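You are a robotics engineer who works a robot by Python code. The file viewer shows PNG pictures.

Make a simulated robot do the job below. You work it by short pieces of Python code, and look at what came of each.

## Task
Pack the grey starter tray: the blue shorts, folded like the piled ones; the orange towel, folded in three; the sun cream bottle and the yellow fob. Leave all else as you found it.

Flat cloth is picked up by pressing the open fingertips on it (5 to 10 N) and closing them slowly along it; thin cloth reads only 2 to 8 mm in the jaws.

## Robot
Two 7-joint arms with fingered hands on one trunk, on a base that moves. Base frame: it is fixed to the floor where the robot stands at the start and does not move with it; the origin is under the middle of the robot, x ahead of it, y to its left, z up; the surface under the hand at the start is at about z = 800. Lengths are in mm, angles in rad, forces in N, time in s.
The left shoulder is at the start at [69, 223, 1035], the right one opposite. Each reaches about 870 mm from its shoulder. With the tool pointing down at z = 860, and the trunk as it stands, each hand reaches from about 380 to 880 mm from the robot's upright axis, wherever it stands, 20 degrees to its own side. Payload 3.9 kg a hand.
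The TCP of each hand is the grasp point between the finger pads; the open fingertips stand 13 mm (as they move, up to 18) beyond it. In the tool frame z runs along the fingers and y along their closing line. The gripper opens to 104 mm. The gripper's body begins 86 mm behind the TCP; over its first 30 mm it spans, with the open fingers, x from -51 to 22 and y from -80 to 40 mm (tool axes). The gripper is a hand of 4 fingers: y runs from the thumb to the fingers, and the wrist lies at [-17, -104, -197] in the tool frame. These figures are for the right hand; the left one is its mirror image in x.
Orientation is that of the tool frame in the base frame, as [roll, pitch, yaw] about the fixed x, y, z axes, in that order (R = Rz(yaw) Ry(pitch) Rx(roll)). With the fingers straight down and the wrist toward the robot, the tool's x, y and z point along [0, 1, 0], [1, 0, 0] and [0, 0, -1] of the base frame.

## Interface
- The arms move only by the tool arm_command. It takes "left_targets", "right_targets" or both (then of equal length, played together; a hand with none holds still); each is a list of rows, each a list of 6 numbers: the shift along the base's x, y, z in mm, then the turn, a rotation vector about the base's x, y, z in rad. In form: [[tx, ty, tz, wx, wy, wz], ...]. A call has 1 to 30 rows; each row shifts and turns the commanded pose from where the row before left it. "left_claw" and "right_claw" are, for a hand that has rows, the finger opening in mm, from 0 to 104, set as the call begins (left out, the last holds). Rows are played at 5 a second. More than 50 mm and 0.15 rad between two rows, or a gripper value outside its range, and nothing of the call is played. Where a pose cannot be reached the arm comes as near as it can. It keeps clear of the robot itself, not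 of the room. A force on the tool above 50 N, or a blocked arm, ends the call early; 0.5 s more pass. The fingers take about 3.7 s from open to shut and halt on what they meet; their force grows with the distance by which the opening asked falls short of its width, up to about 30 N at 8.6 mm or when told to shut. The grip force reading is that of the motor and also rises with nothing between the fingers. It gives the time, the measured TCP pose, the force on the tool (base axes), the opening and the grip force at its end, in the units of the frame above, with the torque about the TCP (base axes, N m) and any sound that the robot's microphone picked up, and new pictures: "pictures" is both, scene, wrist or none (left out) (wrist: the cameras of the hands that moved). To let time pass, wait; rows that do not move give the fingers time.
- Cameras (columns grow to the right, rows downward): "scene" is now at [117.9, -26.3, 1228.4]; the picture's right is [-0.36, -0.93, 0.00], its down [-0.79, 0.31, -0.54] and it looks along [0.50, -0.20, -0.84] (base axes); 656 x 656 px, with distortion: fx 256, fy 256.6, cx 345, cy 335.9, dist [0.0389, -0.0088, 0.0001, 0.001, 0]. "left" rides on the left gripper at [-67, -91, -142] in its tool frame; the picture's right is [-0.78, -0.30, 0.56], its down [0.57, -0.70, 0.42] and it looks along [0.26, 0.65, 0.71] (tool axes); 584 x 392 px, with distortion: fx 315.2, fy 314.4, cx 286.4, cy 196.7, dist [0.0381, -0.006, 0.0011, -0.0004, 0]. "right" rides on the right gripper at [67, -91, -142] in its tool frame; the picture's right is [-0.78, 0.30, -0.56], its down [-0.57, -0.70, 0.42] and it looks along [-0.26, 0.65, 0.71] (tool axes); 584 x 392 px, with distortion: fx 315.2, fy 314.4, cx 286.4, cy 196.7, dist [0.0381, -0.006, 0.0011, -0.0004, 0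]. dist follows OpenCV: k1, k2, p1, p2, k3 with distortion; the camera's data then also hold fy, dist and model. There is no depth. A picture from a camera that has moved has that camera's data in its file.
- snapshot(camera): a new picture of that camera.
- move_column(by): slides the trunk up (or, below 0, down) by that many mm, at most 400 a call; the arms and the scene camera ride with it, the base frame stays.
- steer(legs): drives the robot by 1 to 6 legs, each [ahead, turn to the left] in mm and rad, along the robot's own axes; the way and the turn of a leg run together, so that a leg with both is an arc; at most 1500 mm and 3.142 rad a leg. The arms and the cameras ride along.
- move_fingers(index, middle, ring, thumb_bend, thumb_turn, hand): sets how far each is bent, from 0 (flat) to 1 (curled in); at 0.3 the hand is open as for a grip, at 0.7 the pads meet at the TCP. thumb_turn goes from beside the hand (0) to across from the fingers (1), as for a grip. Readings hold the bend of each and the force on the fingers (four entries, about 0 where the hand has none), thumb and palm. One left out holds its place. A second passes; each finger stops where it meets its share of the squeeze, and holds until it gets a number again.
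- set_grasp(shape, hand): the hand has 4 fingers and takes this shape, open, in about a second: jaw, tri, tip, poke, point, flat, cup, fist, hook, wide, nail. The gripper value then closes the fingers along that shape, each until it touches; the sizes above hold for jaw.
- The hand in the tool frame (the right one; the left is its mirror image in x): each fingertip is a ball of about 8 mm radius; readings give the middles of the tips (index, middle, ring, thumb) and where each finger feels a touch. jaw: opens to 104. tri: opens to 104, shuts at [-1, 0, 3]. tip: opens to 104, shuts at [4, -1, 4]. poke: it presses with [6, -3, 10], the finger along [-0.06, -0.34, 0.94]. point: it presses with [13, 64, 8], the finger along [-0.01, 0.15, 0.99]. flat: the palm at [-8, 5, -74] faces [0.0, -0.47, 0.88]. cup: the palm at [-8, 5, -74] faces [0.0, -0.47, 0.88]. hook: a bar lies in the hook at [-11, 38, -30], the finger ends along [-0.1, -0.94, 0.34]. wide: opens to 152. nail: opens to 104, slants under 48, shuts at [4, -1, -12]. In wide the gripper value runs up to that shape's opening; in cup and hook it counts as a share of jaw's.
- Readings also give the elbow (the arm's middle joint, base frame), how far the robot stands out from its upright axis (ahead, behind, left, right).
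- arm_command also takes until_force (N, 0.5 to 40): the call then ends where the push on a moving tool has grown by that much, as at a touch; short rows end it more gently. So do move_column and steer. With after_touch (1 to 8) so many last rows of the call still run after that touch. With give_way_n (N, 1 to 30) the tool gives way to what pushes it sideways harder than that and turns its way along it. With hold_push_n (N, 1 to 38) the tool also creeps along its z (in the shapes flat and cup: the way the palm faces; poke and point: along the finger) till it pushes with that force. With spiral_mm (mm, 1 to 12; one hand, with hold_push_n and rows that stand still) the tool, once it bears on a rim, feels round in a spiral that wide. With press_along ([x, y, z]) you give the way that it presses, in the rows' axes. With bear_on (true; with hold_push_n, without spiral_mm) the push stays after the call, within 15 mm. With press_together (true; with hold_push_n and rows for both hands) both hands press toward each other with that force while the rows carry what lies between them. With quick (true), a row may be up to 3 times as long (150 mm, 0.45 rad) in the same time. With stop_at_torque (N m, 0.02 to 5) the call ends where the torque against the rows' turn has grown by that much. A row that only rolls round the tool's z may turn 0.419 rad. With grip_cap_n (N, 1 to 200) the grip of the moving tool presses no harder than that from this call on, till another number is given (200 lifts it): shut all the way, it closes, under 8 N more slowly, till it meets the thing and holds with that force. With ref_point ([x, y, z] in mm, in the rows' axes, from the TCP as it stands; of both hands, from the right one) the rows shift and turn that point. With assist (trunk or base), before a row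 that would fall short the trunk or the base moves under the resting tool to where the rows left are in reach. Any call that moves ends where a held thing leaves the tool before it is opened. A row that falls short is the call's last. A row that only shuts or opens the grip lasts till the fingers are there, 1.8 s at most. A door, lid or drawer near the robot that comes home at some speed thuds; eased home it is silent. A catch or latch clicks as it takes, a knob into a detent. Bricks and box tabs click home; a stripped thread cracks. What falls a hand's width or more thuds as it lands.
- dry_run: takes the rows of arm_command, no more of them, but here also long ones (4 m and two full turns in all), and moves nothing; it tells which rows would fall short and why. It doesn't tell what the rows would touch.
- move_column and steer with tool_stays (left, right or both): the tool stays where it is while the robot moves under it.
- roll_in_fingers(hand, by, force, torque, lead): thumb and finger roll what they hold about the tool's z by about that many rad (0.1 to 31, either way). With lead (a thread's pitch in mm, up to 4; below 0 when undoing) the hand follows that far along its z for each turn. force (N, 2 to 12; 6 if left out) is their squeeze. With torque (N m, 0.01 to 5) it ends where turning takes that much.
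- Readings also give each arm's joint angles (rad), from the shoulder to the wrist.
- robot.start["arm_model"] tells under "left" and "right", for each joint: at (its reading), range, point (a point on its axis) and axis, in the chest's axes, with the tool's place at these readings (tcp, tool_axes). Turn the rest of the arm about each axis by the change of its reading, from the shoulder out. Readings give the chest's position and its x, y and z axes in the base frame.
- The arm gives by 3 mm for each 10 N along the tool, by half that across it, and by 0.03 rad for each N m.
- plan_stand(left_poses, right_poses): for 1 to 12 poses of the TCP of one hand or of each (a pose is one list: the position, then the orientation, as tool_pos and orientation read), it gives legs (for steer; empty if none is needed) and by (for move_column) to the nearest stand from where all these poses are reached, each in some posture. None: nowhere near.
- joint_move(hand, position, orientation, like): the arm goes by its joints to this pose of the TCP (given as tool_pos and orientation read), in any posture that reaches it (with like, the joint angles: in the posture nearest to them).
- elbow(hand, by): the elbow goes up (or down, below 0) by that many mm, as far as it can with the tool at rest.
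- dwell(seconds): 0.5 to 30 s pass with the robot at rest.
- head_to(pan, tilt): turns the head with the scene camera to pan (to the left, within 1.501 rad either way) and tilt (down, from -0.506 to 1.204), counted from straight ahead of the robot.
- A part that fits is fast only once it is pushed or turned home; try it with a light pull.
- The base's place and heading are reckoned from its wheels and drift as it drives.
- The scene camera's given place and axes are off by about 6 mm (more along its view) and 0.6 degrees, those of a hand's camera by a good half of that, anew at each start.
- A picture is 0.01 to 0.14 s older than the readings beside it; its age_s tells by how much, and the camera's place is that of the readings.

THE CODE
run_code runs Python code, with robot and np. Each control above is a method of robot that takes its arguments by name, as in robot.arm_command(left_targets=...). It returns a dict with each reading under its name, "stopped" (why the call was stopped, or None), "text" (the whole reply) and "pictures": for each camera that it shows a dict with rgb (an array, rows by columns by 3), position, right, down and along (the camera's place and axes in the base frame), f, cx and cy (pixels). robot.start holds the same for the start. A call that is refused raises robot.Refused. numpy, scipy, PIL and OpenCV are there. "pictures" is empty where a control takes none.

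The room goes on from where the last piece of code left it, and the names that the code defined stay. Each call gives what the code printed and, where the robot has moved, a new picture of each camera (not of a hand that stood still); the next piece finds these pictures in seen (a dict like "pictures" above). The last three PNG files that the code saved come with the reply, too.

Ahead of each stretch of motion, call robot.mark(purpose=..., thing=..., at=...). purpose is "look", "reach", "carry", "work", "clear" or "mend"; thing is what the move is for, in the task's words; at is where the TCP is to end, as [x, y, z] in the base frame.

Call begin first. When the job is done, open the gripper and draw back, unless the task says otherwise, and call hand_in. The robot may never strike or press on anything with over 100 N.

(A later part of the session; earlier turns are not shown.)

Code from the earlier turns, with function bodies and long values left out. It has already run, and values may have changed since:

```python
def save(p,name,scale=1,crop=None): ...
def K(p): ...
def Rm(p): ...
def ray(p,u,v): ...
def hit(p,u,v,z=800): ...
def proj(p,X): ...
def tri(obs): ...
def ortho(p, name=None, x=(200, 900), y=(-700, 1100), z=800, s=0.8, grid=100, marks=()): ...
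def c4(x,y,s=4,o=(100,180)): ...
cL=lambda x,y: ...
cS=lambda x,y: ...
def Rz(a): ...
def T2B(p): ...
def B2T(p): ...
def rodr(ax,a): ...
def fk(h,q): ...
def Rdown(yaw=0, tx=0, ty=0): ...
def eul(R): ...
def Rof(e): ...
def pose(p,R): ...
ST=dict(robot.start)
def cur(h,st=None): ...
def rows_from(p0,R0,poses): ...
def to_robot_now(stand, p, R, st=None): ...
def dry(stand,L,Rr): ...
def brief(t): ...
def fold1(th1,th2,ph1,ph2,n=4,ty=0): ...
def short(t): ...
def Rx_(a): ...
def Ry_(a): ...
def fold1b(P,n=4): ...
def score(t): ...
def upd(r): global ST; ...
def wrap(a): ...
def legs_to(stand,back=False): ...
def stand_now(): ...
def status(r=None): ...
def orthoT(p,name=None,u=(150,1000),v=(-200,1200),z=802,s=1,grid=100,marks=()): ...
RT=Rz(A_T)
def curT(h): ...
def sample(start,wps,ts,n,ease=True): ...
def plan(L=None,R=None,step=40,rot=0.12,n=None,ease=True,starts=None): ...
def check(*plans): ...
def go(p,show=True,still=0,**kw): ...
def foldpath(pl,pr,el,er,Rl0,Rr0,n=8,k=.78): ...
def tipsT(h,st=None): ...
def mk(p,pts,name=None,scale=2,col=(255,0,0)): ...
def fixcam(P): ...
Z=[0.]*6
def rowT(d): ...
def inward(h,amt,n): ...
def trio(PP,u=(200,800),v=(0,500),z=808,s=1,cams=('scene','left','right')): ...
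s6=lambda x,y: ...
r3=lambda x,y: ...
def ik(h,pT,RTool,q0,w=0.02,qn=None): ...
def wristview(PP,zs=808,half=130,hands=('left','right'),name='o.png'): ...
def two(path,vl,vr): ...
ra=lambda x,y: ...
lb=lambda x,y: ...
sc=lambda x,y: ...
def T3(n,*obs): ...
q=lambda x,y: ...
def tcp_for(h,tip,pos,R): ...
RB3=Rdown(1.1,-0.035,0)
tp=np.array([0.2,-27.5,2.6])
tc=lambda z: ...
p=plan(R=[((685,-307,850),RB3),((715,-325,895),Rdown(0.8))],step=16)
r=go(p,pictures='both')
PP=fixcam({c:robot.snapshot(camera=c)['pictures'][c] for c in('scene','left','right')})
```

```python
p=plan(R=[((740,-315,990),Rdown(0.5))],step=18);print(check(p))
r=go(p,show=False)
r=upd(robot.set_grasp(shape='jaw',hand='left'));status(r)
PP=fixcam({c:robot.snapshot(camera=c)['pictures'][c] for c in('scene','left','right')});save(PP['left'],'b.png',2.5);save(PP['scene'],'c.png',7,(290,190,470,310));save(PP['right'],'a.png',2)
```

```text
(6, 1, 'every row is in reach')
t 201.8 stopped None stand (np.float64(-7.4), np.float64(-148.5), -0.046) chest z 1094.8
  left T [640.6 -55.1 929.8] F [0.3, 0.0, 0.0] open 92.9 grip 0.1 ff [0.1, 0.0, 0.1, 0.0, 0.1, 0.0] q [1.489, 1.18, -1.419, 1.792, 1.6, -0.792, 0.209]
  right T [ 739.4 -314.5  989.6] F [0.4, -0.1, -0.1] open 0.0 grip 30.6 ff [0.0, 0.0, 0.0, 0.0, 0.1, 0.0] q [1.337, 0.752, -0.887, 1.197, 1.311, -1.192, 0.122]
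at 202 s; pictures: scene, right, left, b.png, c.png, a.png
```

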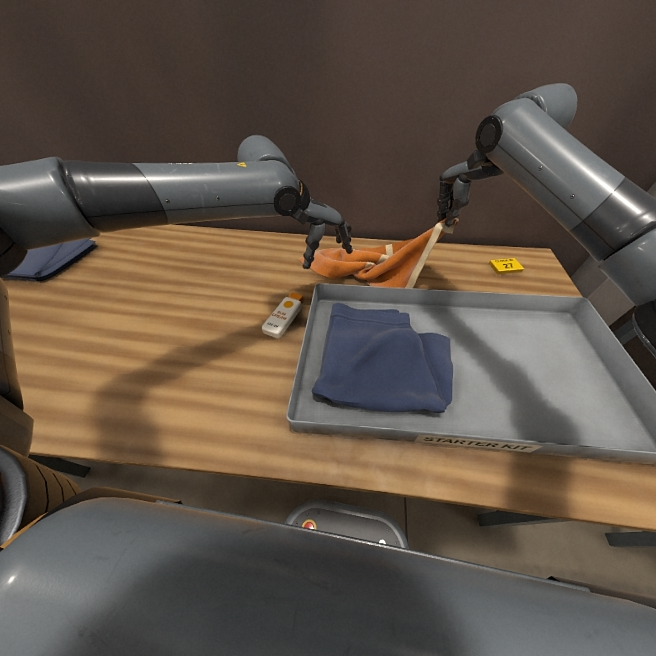

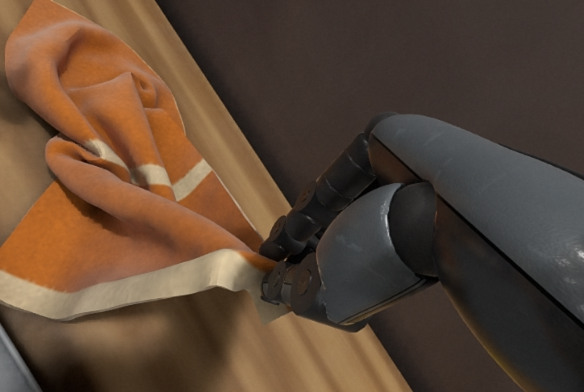

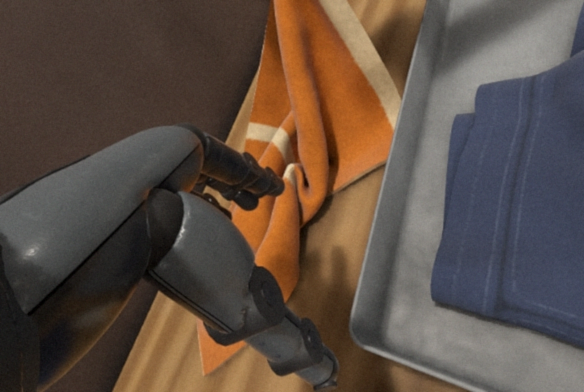

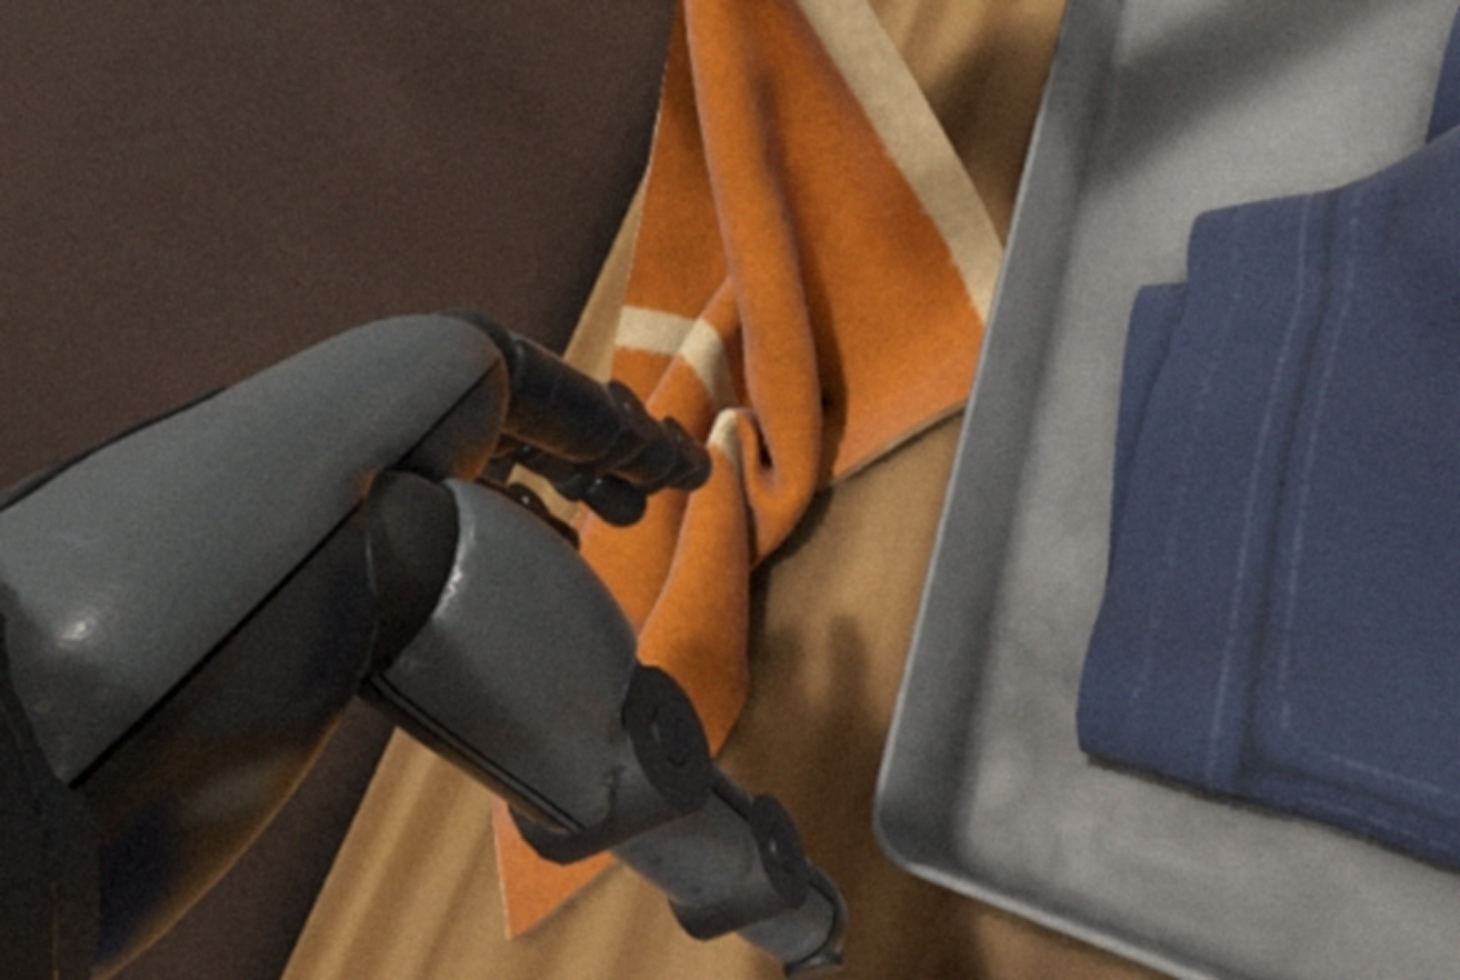

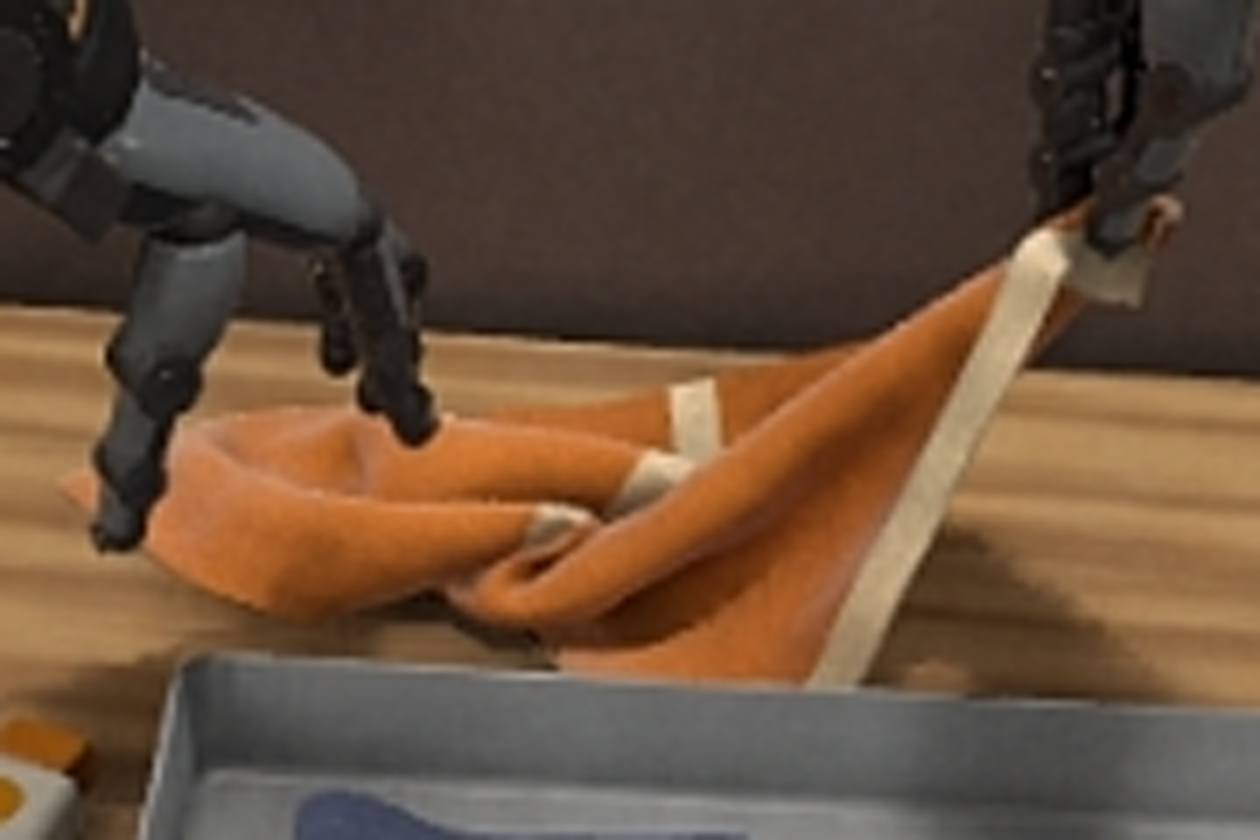

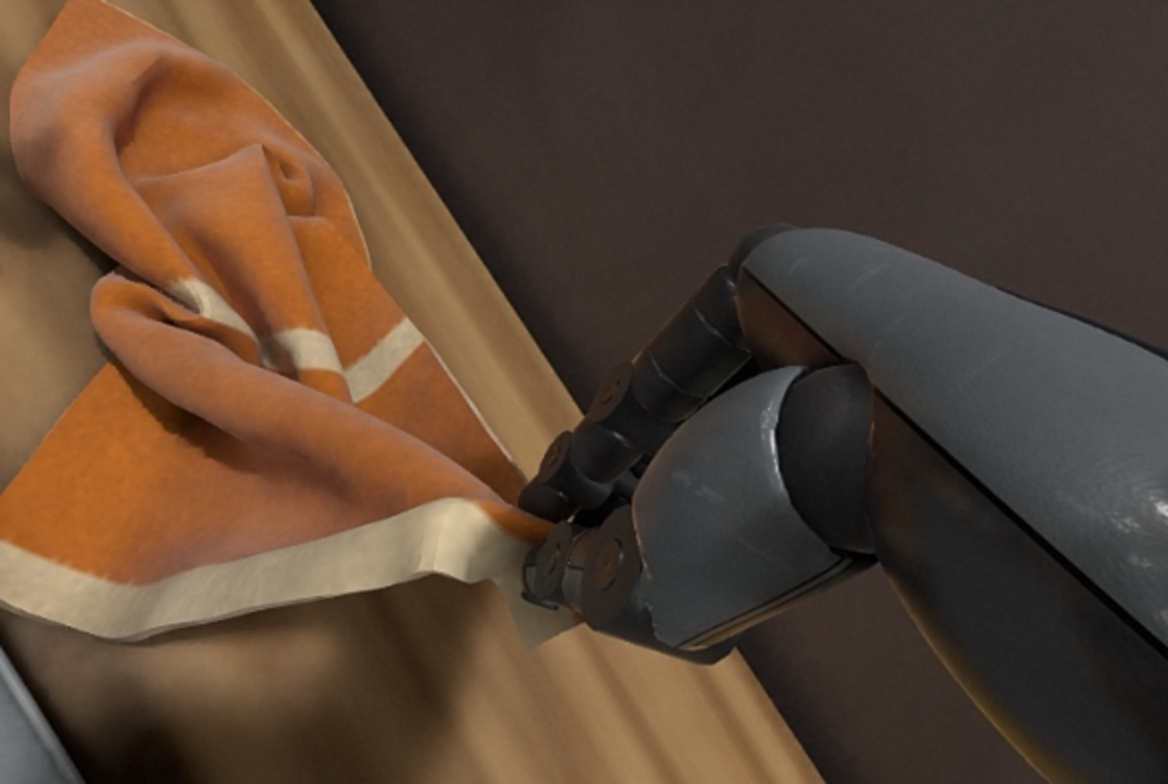

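```python
robot.mark(purpose="carry",thing="the orange towel",at=T2B((560,-270,1430)).tolist())
r=upd(robot.move_column(by=260));status(r)
HL=Rx_(-1.35)@Rdown(0)
Lw=[((570,0,1190),Rx_(-.6)@Rdown(-.4)),((520,20,1180),HL)]
Rw=[((715,-300,1400),Rdown(0.3)),((560,-265,1430),Rdown(0.0))]
p=plan(L=Lw,R=Rw,step=25);c=check(p);print(c)
if 'every' in c[2]:
    r=go(p,left_claw=55,still=4,pictures='both')
    PP=fixcam(r['pictures']);save(PP['scene'],'c.png',3,(250,50,520,400))
```

```text
t 205.9 stopped None stand (np.float64(-7.4), np.float64(-148.5), -0.046) chest z 1351.7
  left T [ 640.8  -55.3 1188.5] F [0.4, 0.1, -0.1] open 102.8 grip 0.0 ff [0.0, 0.0, 0.1, 0.0, 0.0, 0.0] q [1.503, 1.18, -1.431, 1.791, 1.607, -0.791, 0.208]
  right T [ 740.1 -314.8 1248.6] F [0.4, -0.2, -0.5] open 0.0 grip 29.9 ff [0.1, 0.0, 0.0, 0.1, 0.0, 0.0] q [1.349, 0.759, -0.902, 1.196, 1.325, -1.187, 0.122]
(14, 1, 'every row is in reach')
t 209.9 stopped None stand (np.float64(-7.4), np.float64(-148.5), -0.046) chest z 1354.8
  left T [ 519.4   20.3 1181.2] F [0.6, 0.7, 0.0] open 54.9 grip 0.0 ff [0.0, 0.1, 0.0, 0.0, 0.0, 0.0] q [0.031, 1.491, -0.243, 2.049, 2.855, -0.354, -0.077]
  right T [ 559.6 -264.7 1431.6] F [0.5, -0.1, -0.5] open 0.0 grip 30.0 ff [0.0, 0.0, 0.0, 0.0, 0.0, 0.0] q [1.55, 0.998, -0.784, 1.887, 1.3, -1.768, 1.086]
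  # left joints allow a turn about the tool's z of: [3.316, -0.349]
  # right joints allow a turn about the tool's z of: [1.92, -2.094]
at 210 s; pictures: scene, right, left, c.png
```

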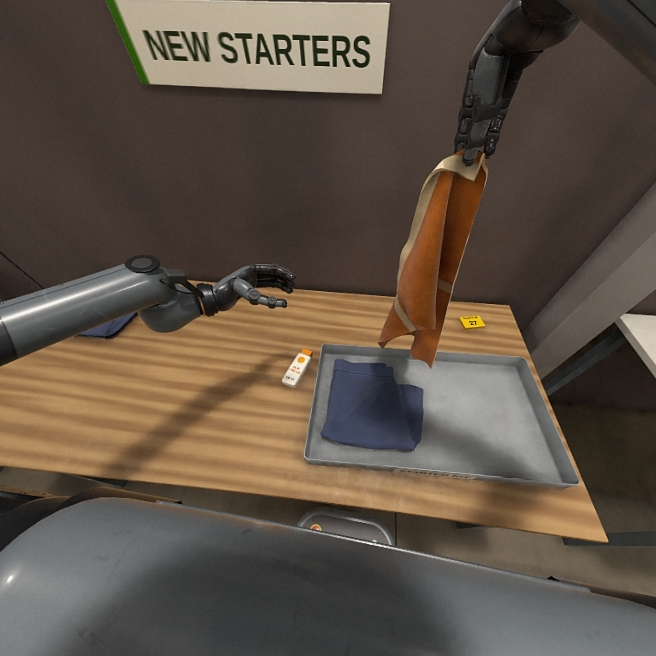

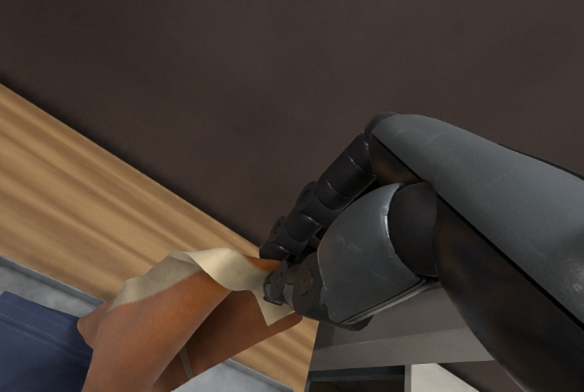

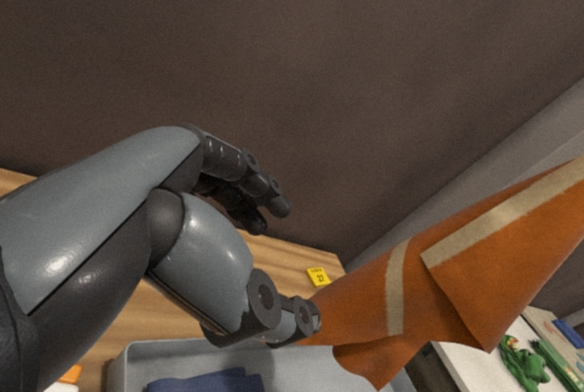

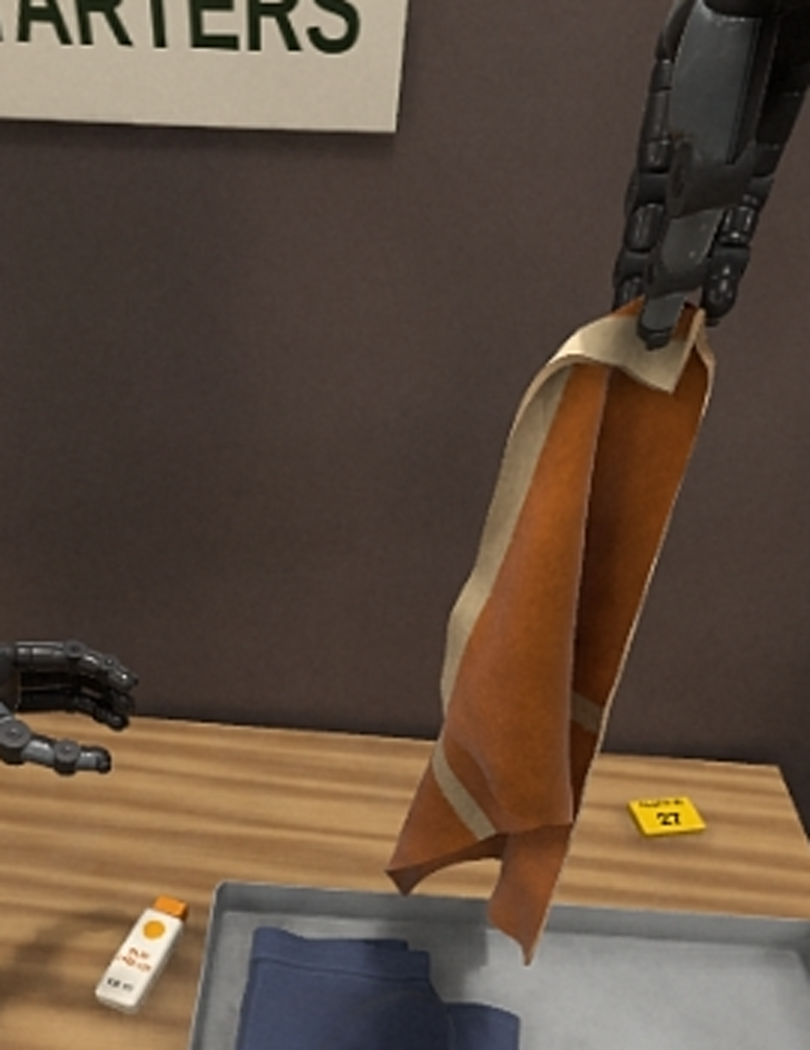

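```python
PH=PP
save(PP['scene'],'c.png',7,(365,220,465,380));save(PP['left'],'b.png',4,(290,150,584,392));save(PP['right'],'a.png',4,(60,230,330,392))
```

```text
at 210 s; pictures: c.png, b.png, a.png
```

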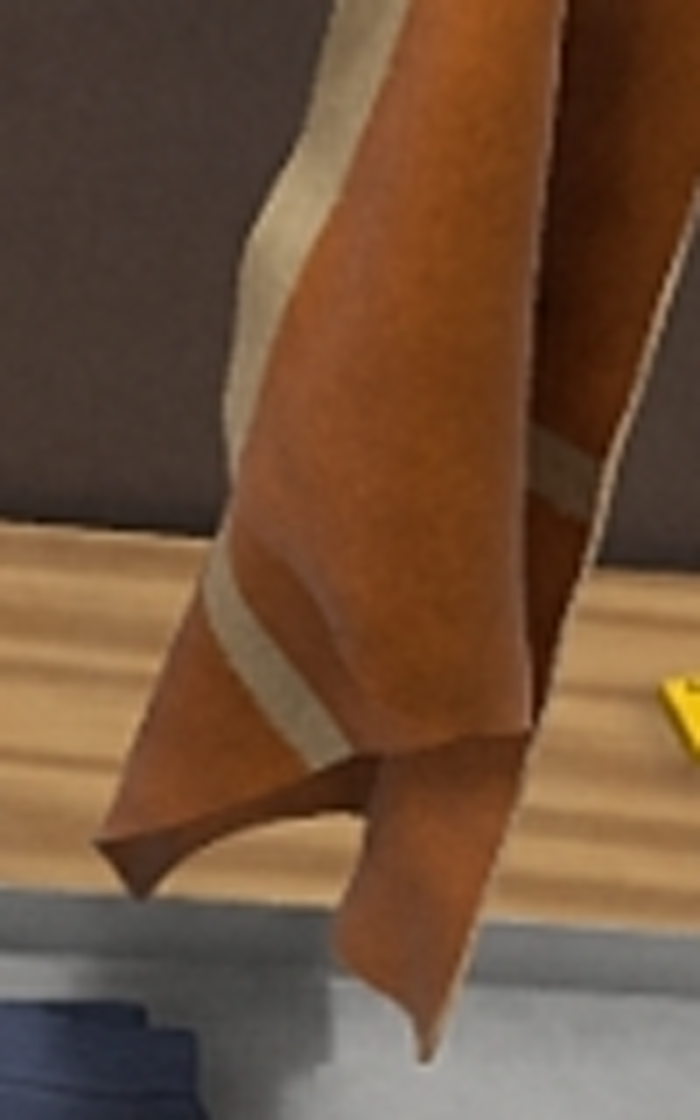

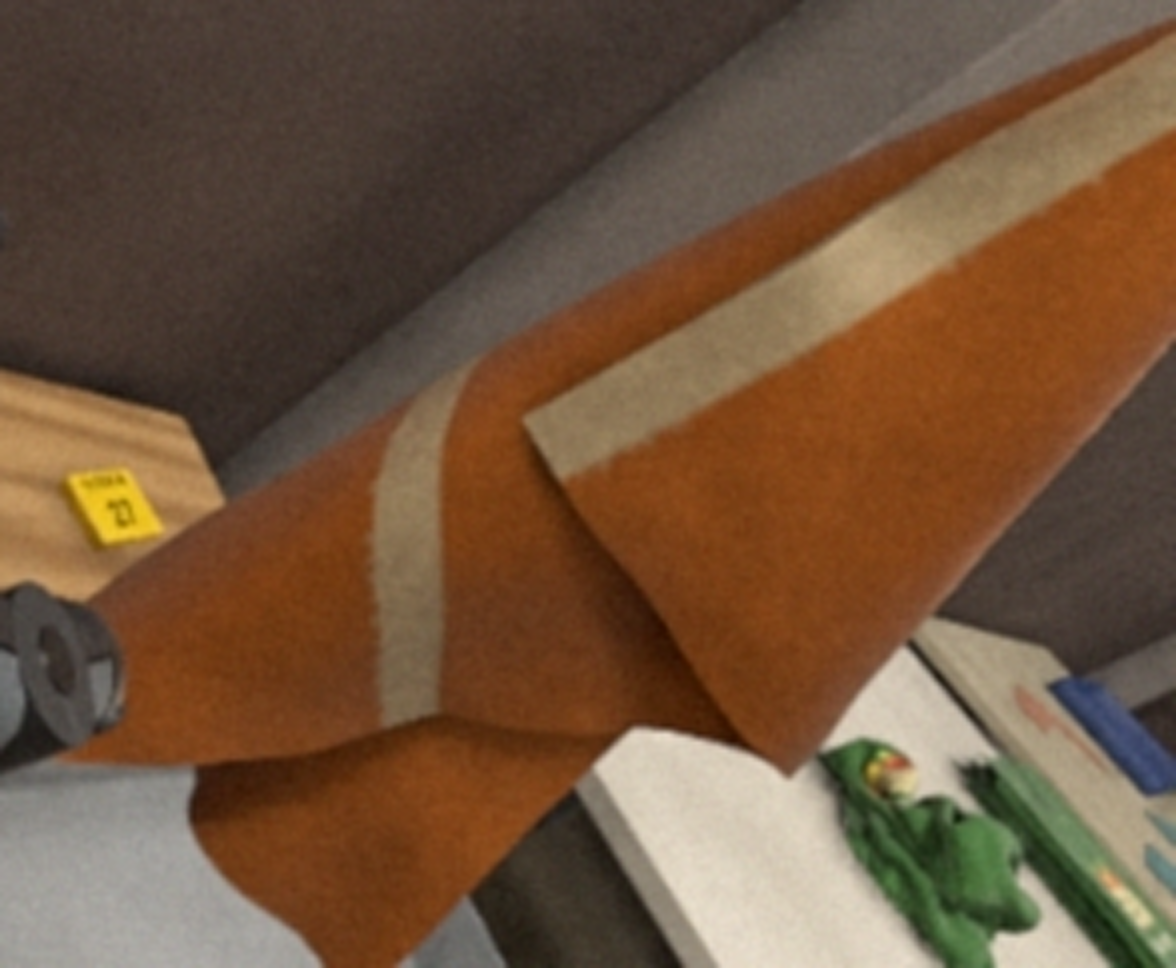

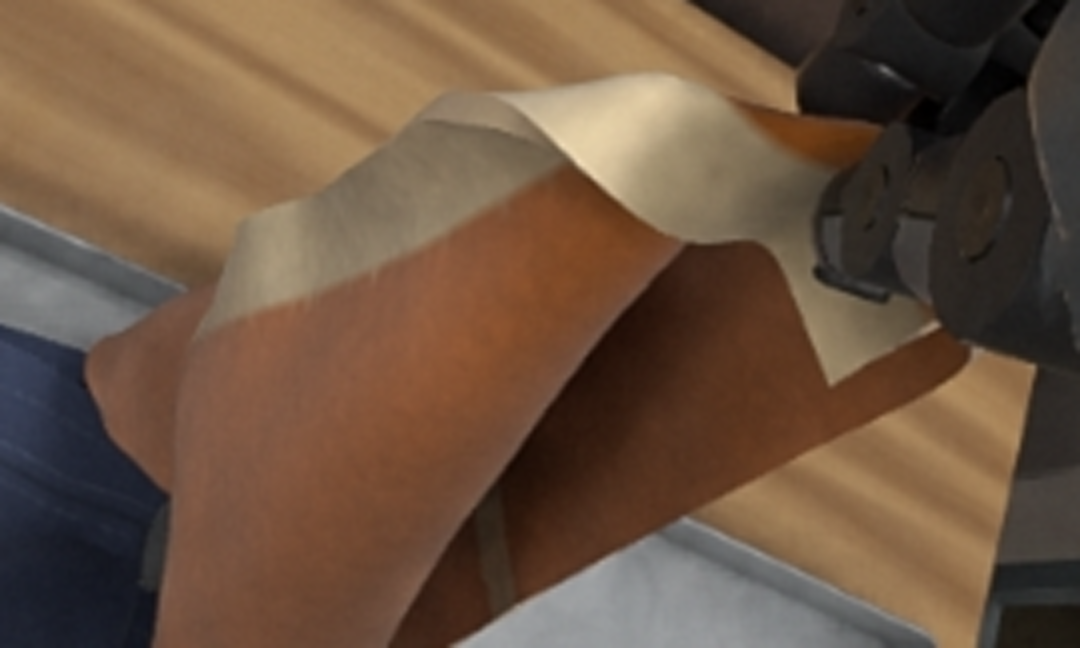

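```python
l4=lambda x,y:c4(x,y,4,(290,150)); s7=lambda x,y:c4(x,y,7,(365,220))
S_,L_=PH['scene'],PH['left']
T3('fold tip',(L_,*l4(790,775)),(S_,*s7(530,728)))
T3('stripe a',(L_,*l4(440,712)),(S_,*s7(352,752)))
T3('stripe b',(L_,*l4(385,727)),(S_,*s7(312,770)))
def along(P_,px,others,ds):
    d=ray(P_,*px);o=np.array(P_['position'])
    for t in ds:
        X=o+d*t;print('  ',t,B2T(X),[((proj(Q,X)[0]-off+.5)*s).round() for Q,off,s in others])
for n_,px in (('C',l4(524,418)),('band up',l4(850,215)),('edge mid',l4(660,620)),('stripe top',l4(470,365))):
    print(n_);along(L_,px,[(S_,np.array([365,220]),7),(PH['right'],np.array([60,230]),4)],range(330,460,20))
```

```text
fold tip [ 477.1 -294.8 1169.2] [array([ 0.1, -0.2]), array([-0. ,  0.2])]
stripe a [ 525.6 -262.9 1099.9] [array([-0.1,  0.8]), array([ 0.1, -0.4])]
stripe b [ 527.7 -252.5 1086.1] [array([-0.1,  0.4]), array([ 0. , -0.2])]
C
   330 [ 543.9 -155.1 1202.7] [array([ 57., 451.]), array([-27., 212.])]
   350 [ 550.9 -173.2 1198.1] [array([117., 452.]), array([ 69., 228.])]
   370 [ 557.9 -191.4 1193.5] [array([175., 452.]), array([157., 242.])]
   390 [ 565.  -209.6 1188.9] [array([232., 453.]), array([238., 255.])]
   410 [ 572.  -227.7 1184.3] [array([288., 454.]), array([312., 267.])]
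   430 [ 579.  -245.9 1179.7] [array([342., 454.]), array([381., 279.])]
   450 [ 586.  -264.  1175.1] [array([396., 455.]), array([445., 290.])]
band up
   330 [ 544.2 -164.5 1280.9] [array([118., 220.]), array([ 43., 140.])]
   350 [ 551.2 -183.2 1281. ] [array([190., 209.]), array([160., 157.])]
   370 [ 558.2 -201.9 1281.1] [array([261., 197.]), array([268., 174.])]
   390 [ 565.2 -220.7 1281.2] [array([331., 185.]), array([368., 189.])]
   410 [ 572.3 -239.4 1281.4] [array([400., 174.]), array([461., 203.])]
   430 [ 579.3 -258.1 1281.5] [array([469., 162.]), array([547., 217.])]
   450 [ 586.3 -276.8 1281.6] [array([537., 151.]), array([628., 229.])]
edge mid
   330 [ 497.1 -167.9 1197.7] [array([ 94., 576.]), array([-144.,  442.])]
   350 [ 501.2 -186.8 1192.8] [array([159., 583.]), array([-42., 462.])]
   370 [ 505.4 -205.8 1187.9] [array([222., 590.]), array([ 53., 482.])]
   390 [ 509.6 -224.7 1183. ] [array([285., 596.]), array([140., 499.])]
   410 [ 513.7 -243.7 1178.1] [array([346., 603.]), array([220., 516.])]
   430 [ 517.9 -262.6 1173.2] [array([406., 610.]), array([295., 532.])]
   450 [ 522.1 -281.5 1168.3] [array([466., 616.]), array([364., 546.])]
stripe top
   330 [ 558.9 -148.5 1201.3] [array([ 37., 421.]), array([ -4., 145.])]
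   350 [ 566.8 -166.3 1196.6] [array([ 95., 420.]), array([ 89., 159.])]
   370 [ 574.7 -184.  1191.9] [array([151., 419.]), array([174., 172.])]
   390 [ 582.6 -201.8 1187.2] [array([206., 419.]), array([252., 184.])]
   410 [ 590.5 -219.5 1182.6] [array([259., 418.]), array([325., 195.])]
   430 [ 598.5 -237.3 1177.9] [array([311., 417.]), array([391., 205.])]
   450 [ 606.4 -255.1 1173.2] [array([362., 417.]), array([453., 215.])]
at 210 s; pictures: none, as the robot has not moved
```

```python
HC=Rz(-0.8)@Rx_(-1.3)@Rdown(0)
zc=HC[:,2];G=np.array([550,-224,1209.])
print(HC)
Lw=[((590,-80,1215),Rz(-.5)@Rx_(-1.3)@Rdown(0)),(G-zc*65,HC)]
p=plan(L=Lw,step=22,rot=.09);c=check(p,plan(L=[(G,HC)],starts={'left':Lw[-1]}));print(c)
robot.mark(purpose="reach",thing="the orange towel",at=(RT@G).tolist())
if 'every' in c[2]:
    r=go(p,left_claw=44,pictures='both')
    PP=fixcam({c:robot.snapshot(camera=c)['pictures'][c] for c in('scene','left','right')});save(PP['scene'],'c.png',5,(330,200,490,380));mk(PP['left'],[G,(565,-210,1189),(559,-204,1281)],'b.png',2.4)
```

```text
[[ 0.2  0.7 -0.7]
 [ 0.2 -0.7 -0.7]
 [-1.   0.  -0.3]]
(13, 1, 'every row is in reach')
t 216.5 stopped None stand (np.float64(-7.4), np.float64(-148.5), -0.046) chest z 1353.6
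  left T [ 595.6 -181.1 1226.6] F [0.6, 0.2, 0.1] open 42.4 grip 0.0 ff [0.1, 0.0, 0.0, 0.1, 0.1, 0.0] q [1.009, 0.661, -0.658, 1.192, 2.327, -1.21, 0.131]
  right T [ 559.8 -264.9 1431.1] F [0.6, -0.3, -0.9] open 0.0 grip 29.7 ff [0.0, 0.1, 0.1, 0.0, 0.1, 0.1] q [1.548, 0.998, -0.78, 1.887, 1.304, -1.766, 1.089]
  # left joints allow a turn about the tool's z of: [0.698, -1.745]
at 217 s; pictures: scene, left, c.png, b.png
```

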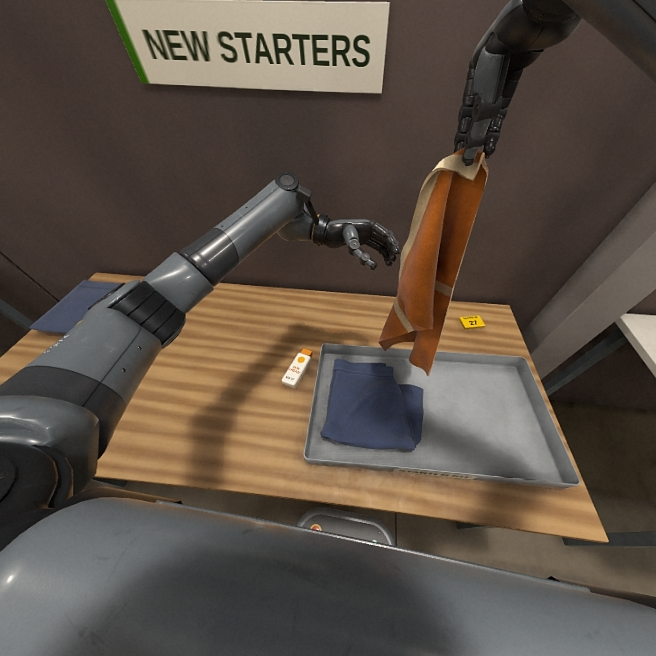

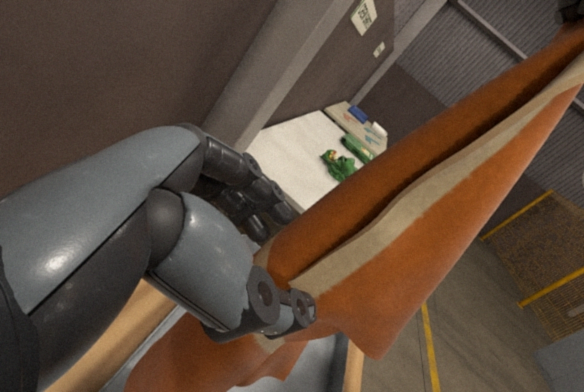

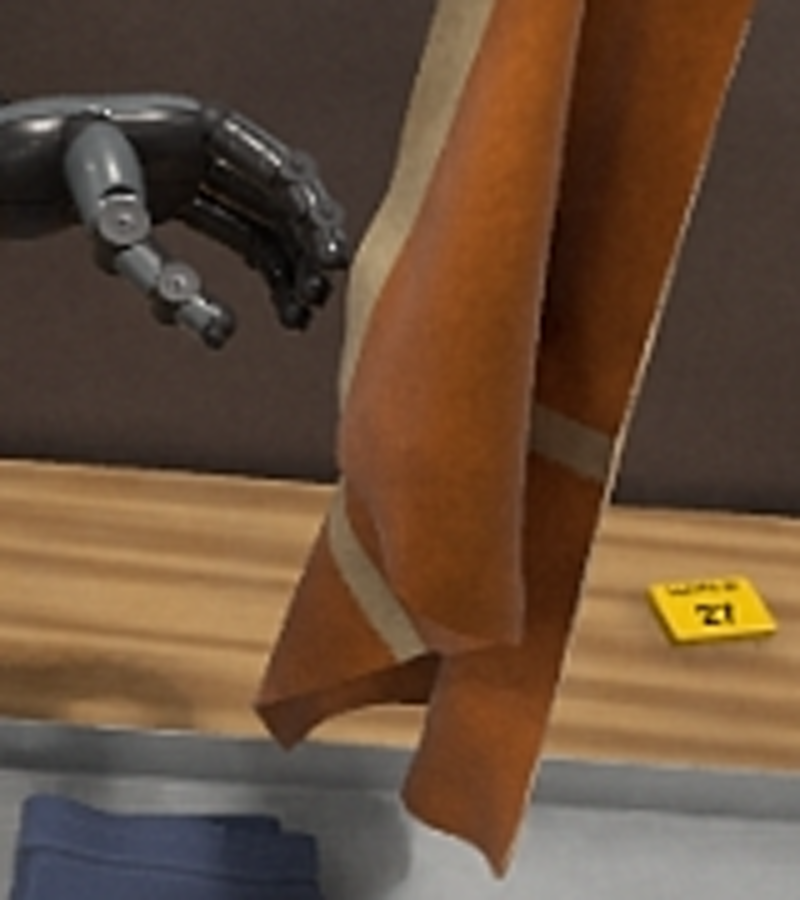

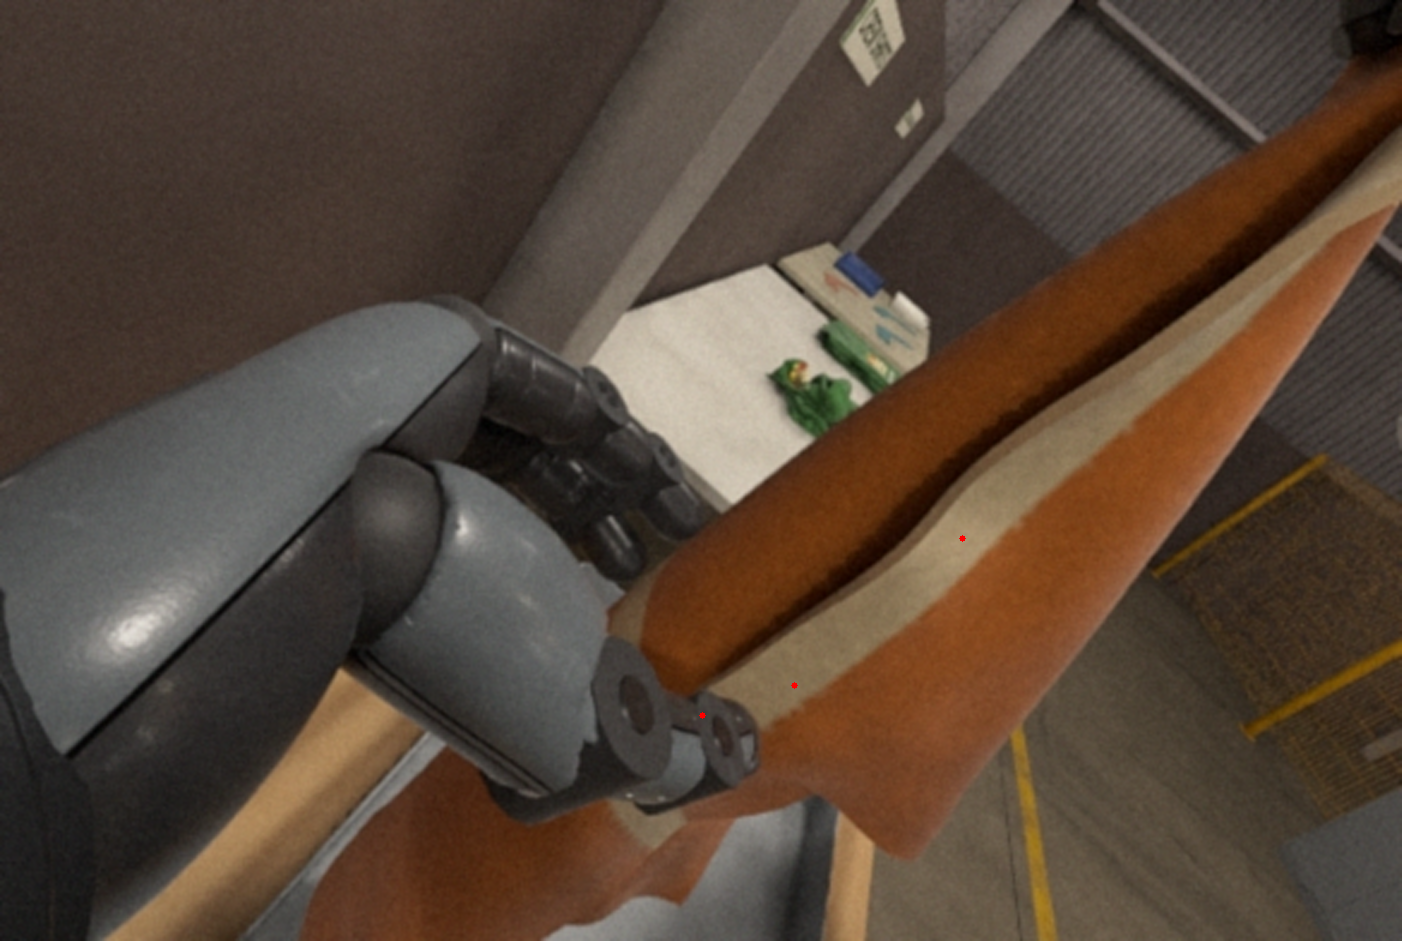

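```python
P2=fixcam({c:robot.snapshot(camera=c)['pictures'][c] for c in('scene','left','right')})
print('moved since last picture',np.abs(P2['left']['rgb'].astype(int)-PP['left']['rgb']).mean())
m=lambda x,y:c4(x,y,2.4,(0,0))
def cut(P_,a,b,z):
    # line in the plane z, that is seen along the image line a-b ; returns point, direction (table frame)
    o=RT.T@np.array(P_['position']);n=np.cross(RT.T@ray(P_,*a),RT.T@ray(P_,*b))
    return n[0],n[1],n@o-n[2]*z
def meet(l1,l2): return np.linalg.solve([l1[:2],l2[:2]],[l1[2],l2[2]])
def tool(pt): p,R=curT('left');return R.T@(np.array(pt,float)-p)
for z in (1210,1250):
    e1=cut(PH['left'],l4(524,418),l4(850,215),z);e2=cut(PP['left'],m(715,682),m(880,565),z)
    E=meet(e1,e2);print('band edge',z,E,tool([*E,z]))
    e1=cut(PH['left'],l4(570,482),l4(950,265),z);e2=cut(PP['left'],m(770,725),m(1020,525),z)
    E=meet(e1,e2);print('band inner',z,E,tool([*E,z]))
    e1=cut(PH['left'],l4(480,355),l4(850,160),z);e2=cut(PP['left'],m(690,535),m(860,405),z)
    E=meet(e1,e2);print('fold tangents meet',z,E,tool([*E,z]))
print(tipsT('left'),ST['left_fingertips'])
save(P2['left'],'b.png',4,(220,170,480,392));save(P2['right'],'a.png',4,(30,200,330,392))
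```

```text
moved since last picture 3.811077427546361
band edge 1210 [ 566.8 -216.7] [ 4.1  5.3 48.3]
band inner 1210 [ 546.7 -220.3] [-0.4 -6.1 64.5]
fold tangents meet 1210 [ 600.7 -251. ] [ 4.5 53.5 48. ]
band edge 1250 [ 564.2 -214.3] [-34.6   2.   37.9]
band inner 1250 [ 545.7 -223.6] [-39.8  -4.2  56.9]
fold tangents meet 1250 [ 595.3 -252.1] [-35.3  50.8  41.9]
[[ 612.2 -207.2 1235.1]
 [ 616.5 -204.2 1215.6]
 [ 623.  -198.3 1195.2]
 [ 571.3 -161.  1225.2]] [[-9.6, 30.4, 3.9], [10.5, 31.1, 4.1], [32.5, 31.3, 0.9], [0.3, -31.3, 3.5]]
at 221 s; pictures: b.png, a.png
```

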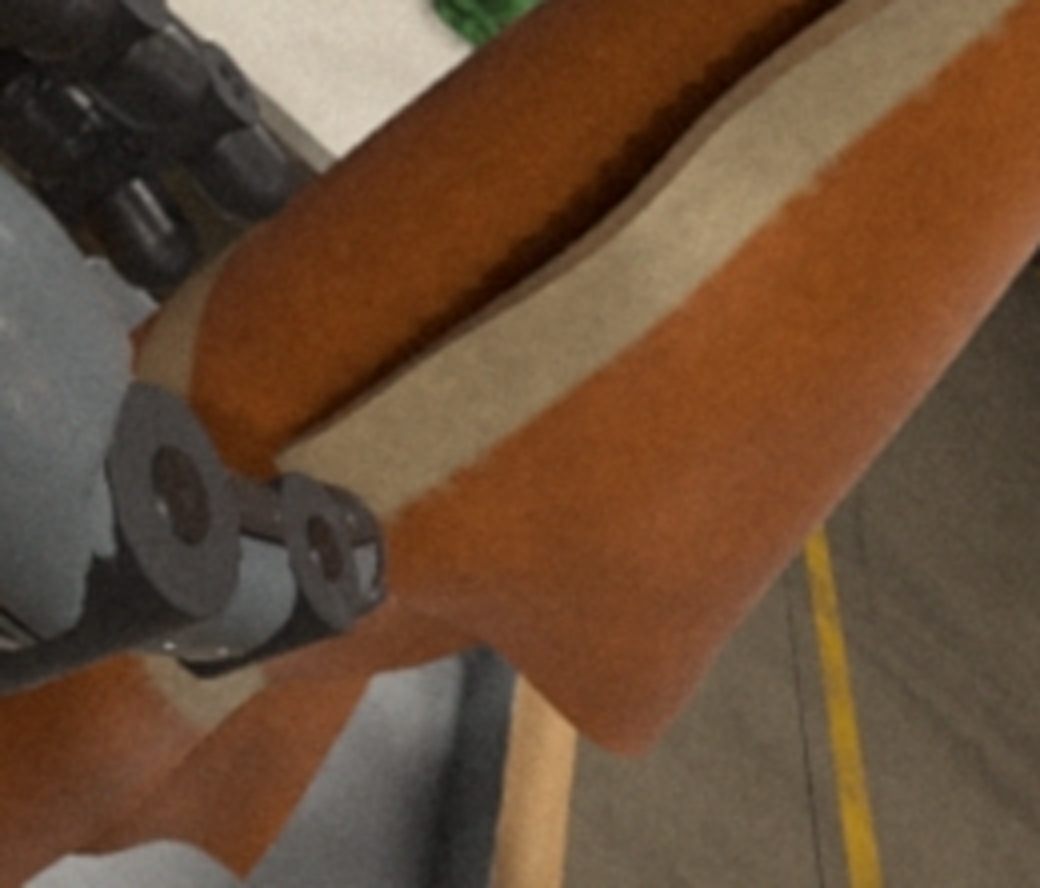

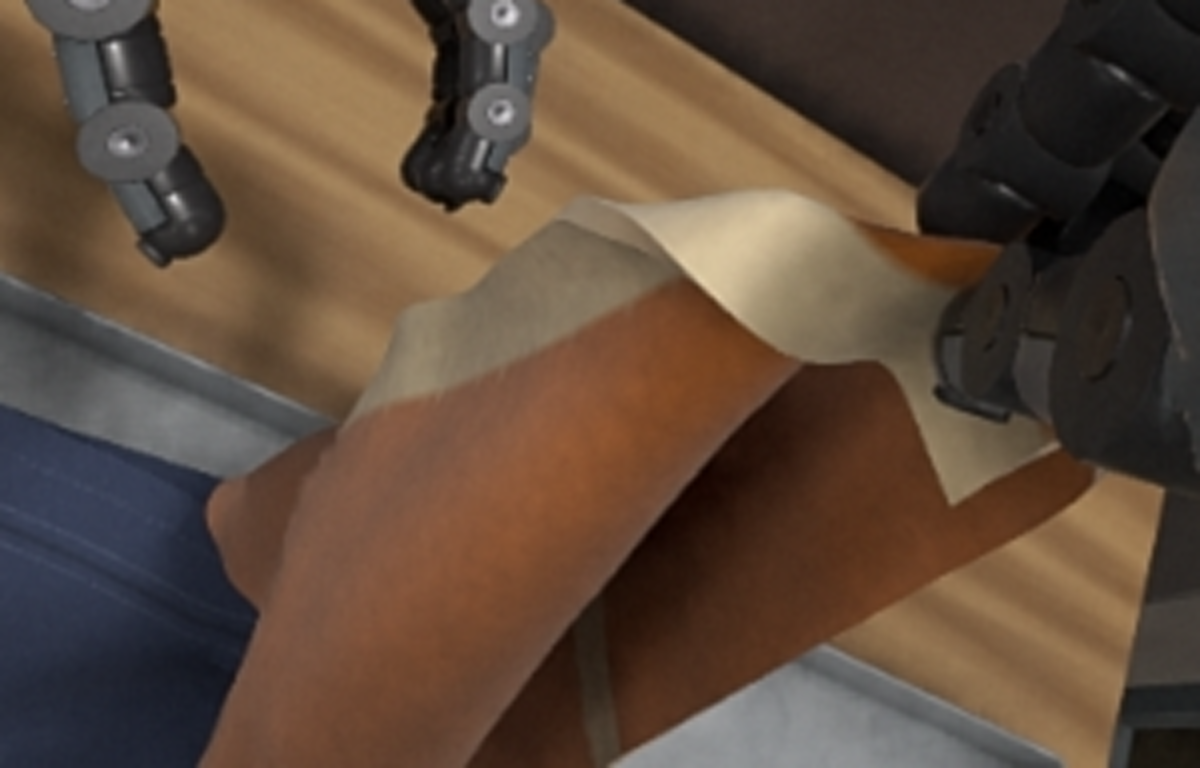

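```python
pT,RTl=curT('left')
rows=[rowT(RTl@[0,-2.5,3])]*2+[rowT(RTl@[0,0,10])]*6
r=upd(robot.arm_command(left_targets=rows+[Z],left_claw=28,pictures='both'));status(r)
PP=fixcam({c:robot.snapshot(camera=c)['pictures'][c] for c in('scene','left','right')});save(PP['left'],'b.png',4,(180,150,480,392));save(PP['right'],'a.png',4,(30,200,330,392))
```

```text
t 223.9 stopped None stand (np.float64(-7.4), np.float64(-148.5), -0.046) chest z 1354.8
  left T [ 545.9 -221.6 1209.2] F [0.4, 0.2, 0.1] open 27.6 grip 0.1 ff [0.1, 0.1, 0.0, 0.0, 0.0, 0.1] q [0.915, 0.702, -0.719, 1.459, 2.295, -1.018, 0.202]
  right T [ 559.6 -264.5 1431.2] F [0.5, -0.2, -0.5] open 0.0 grip 29.8 ff [0.0, 0.0, 0.0, 0.0, 0.1, 0.1] q [1.545, 0.998, -0.78, 1.888, 1.302, -1.765, 1.091]
  # left joints allow a turn about the tool's z of: [1.047, -2.094]
at 225 s; pictures: scene, left, b.png, a.png
```

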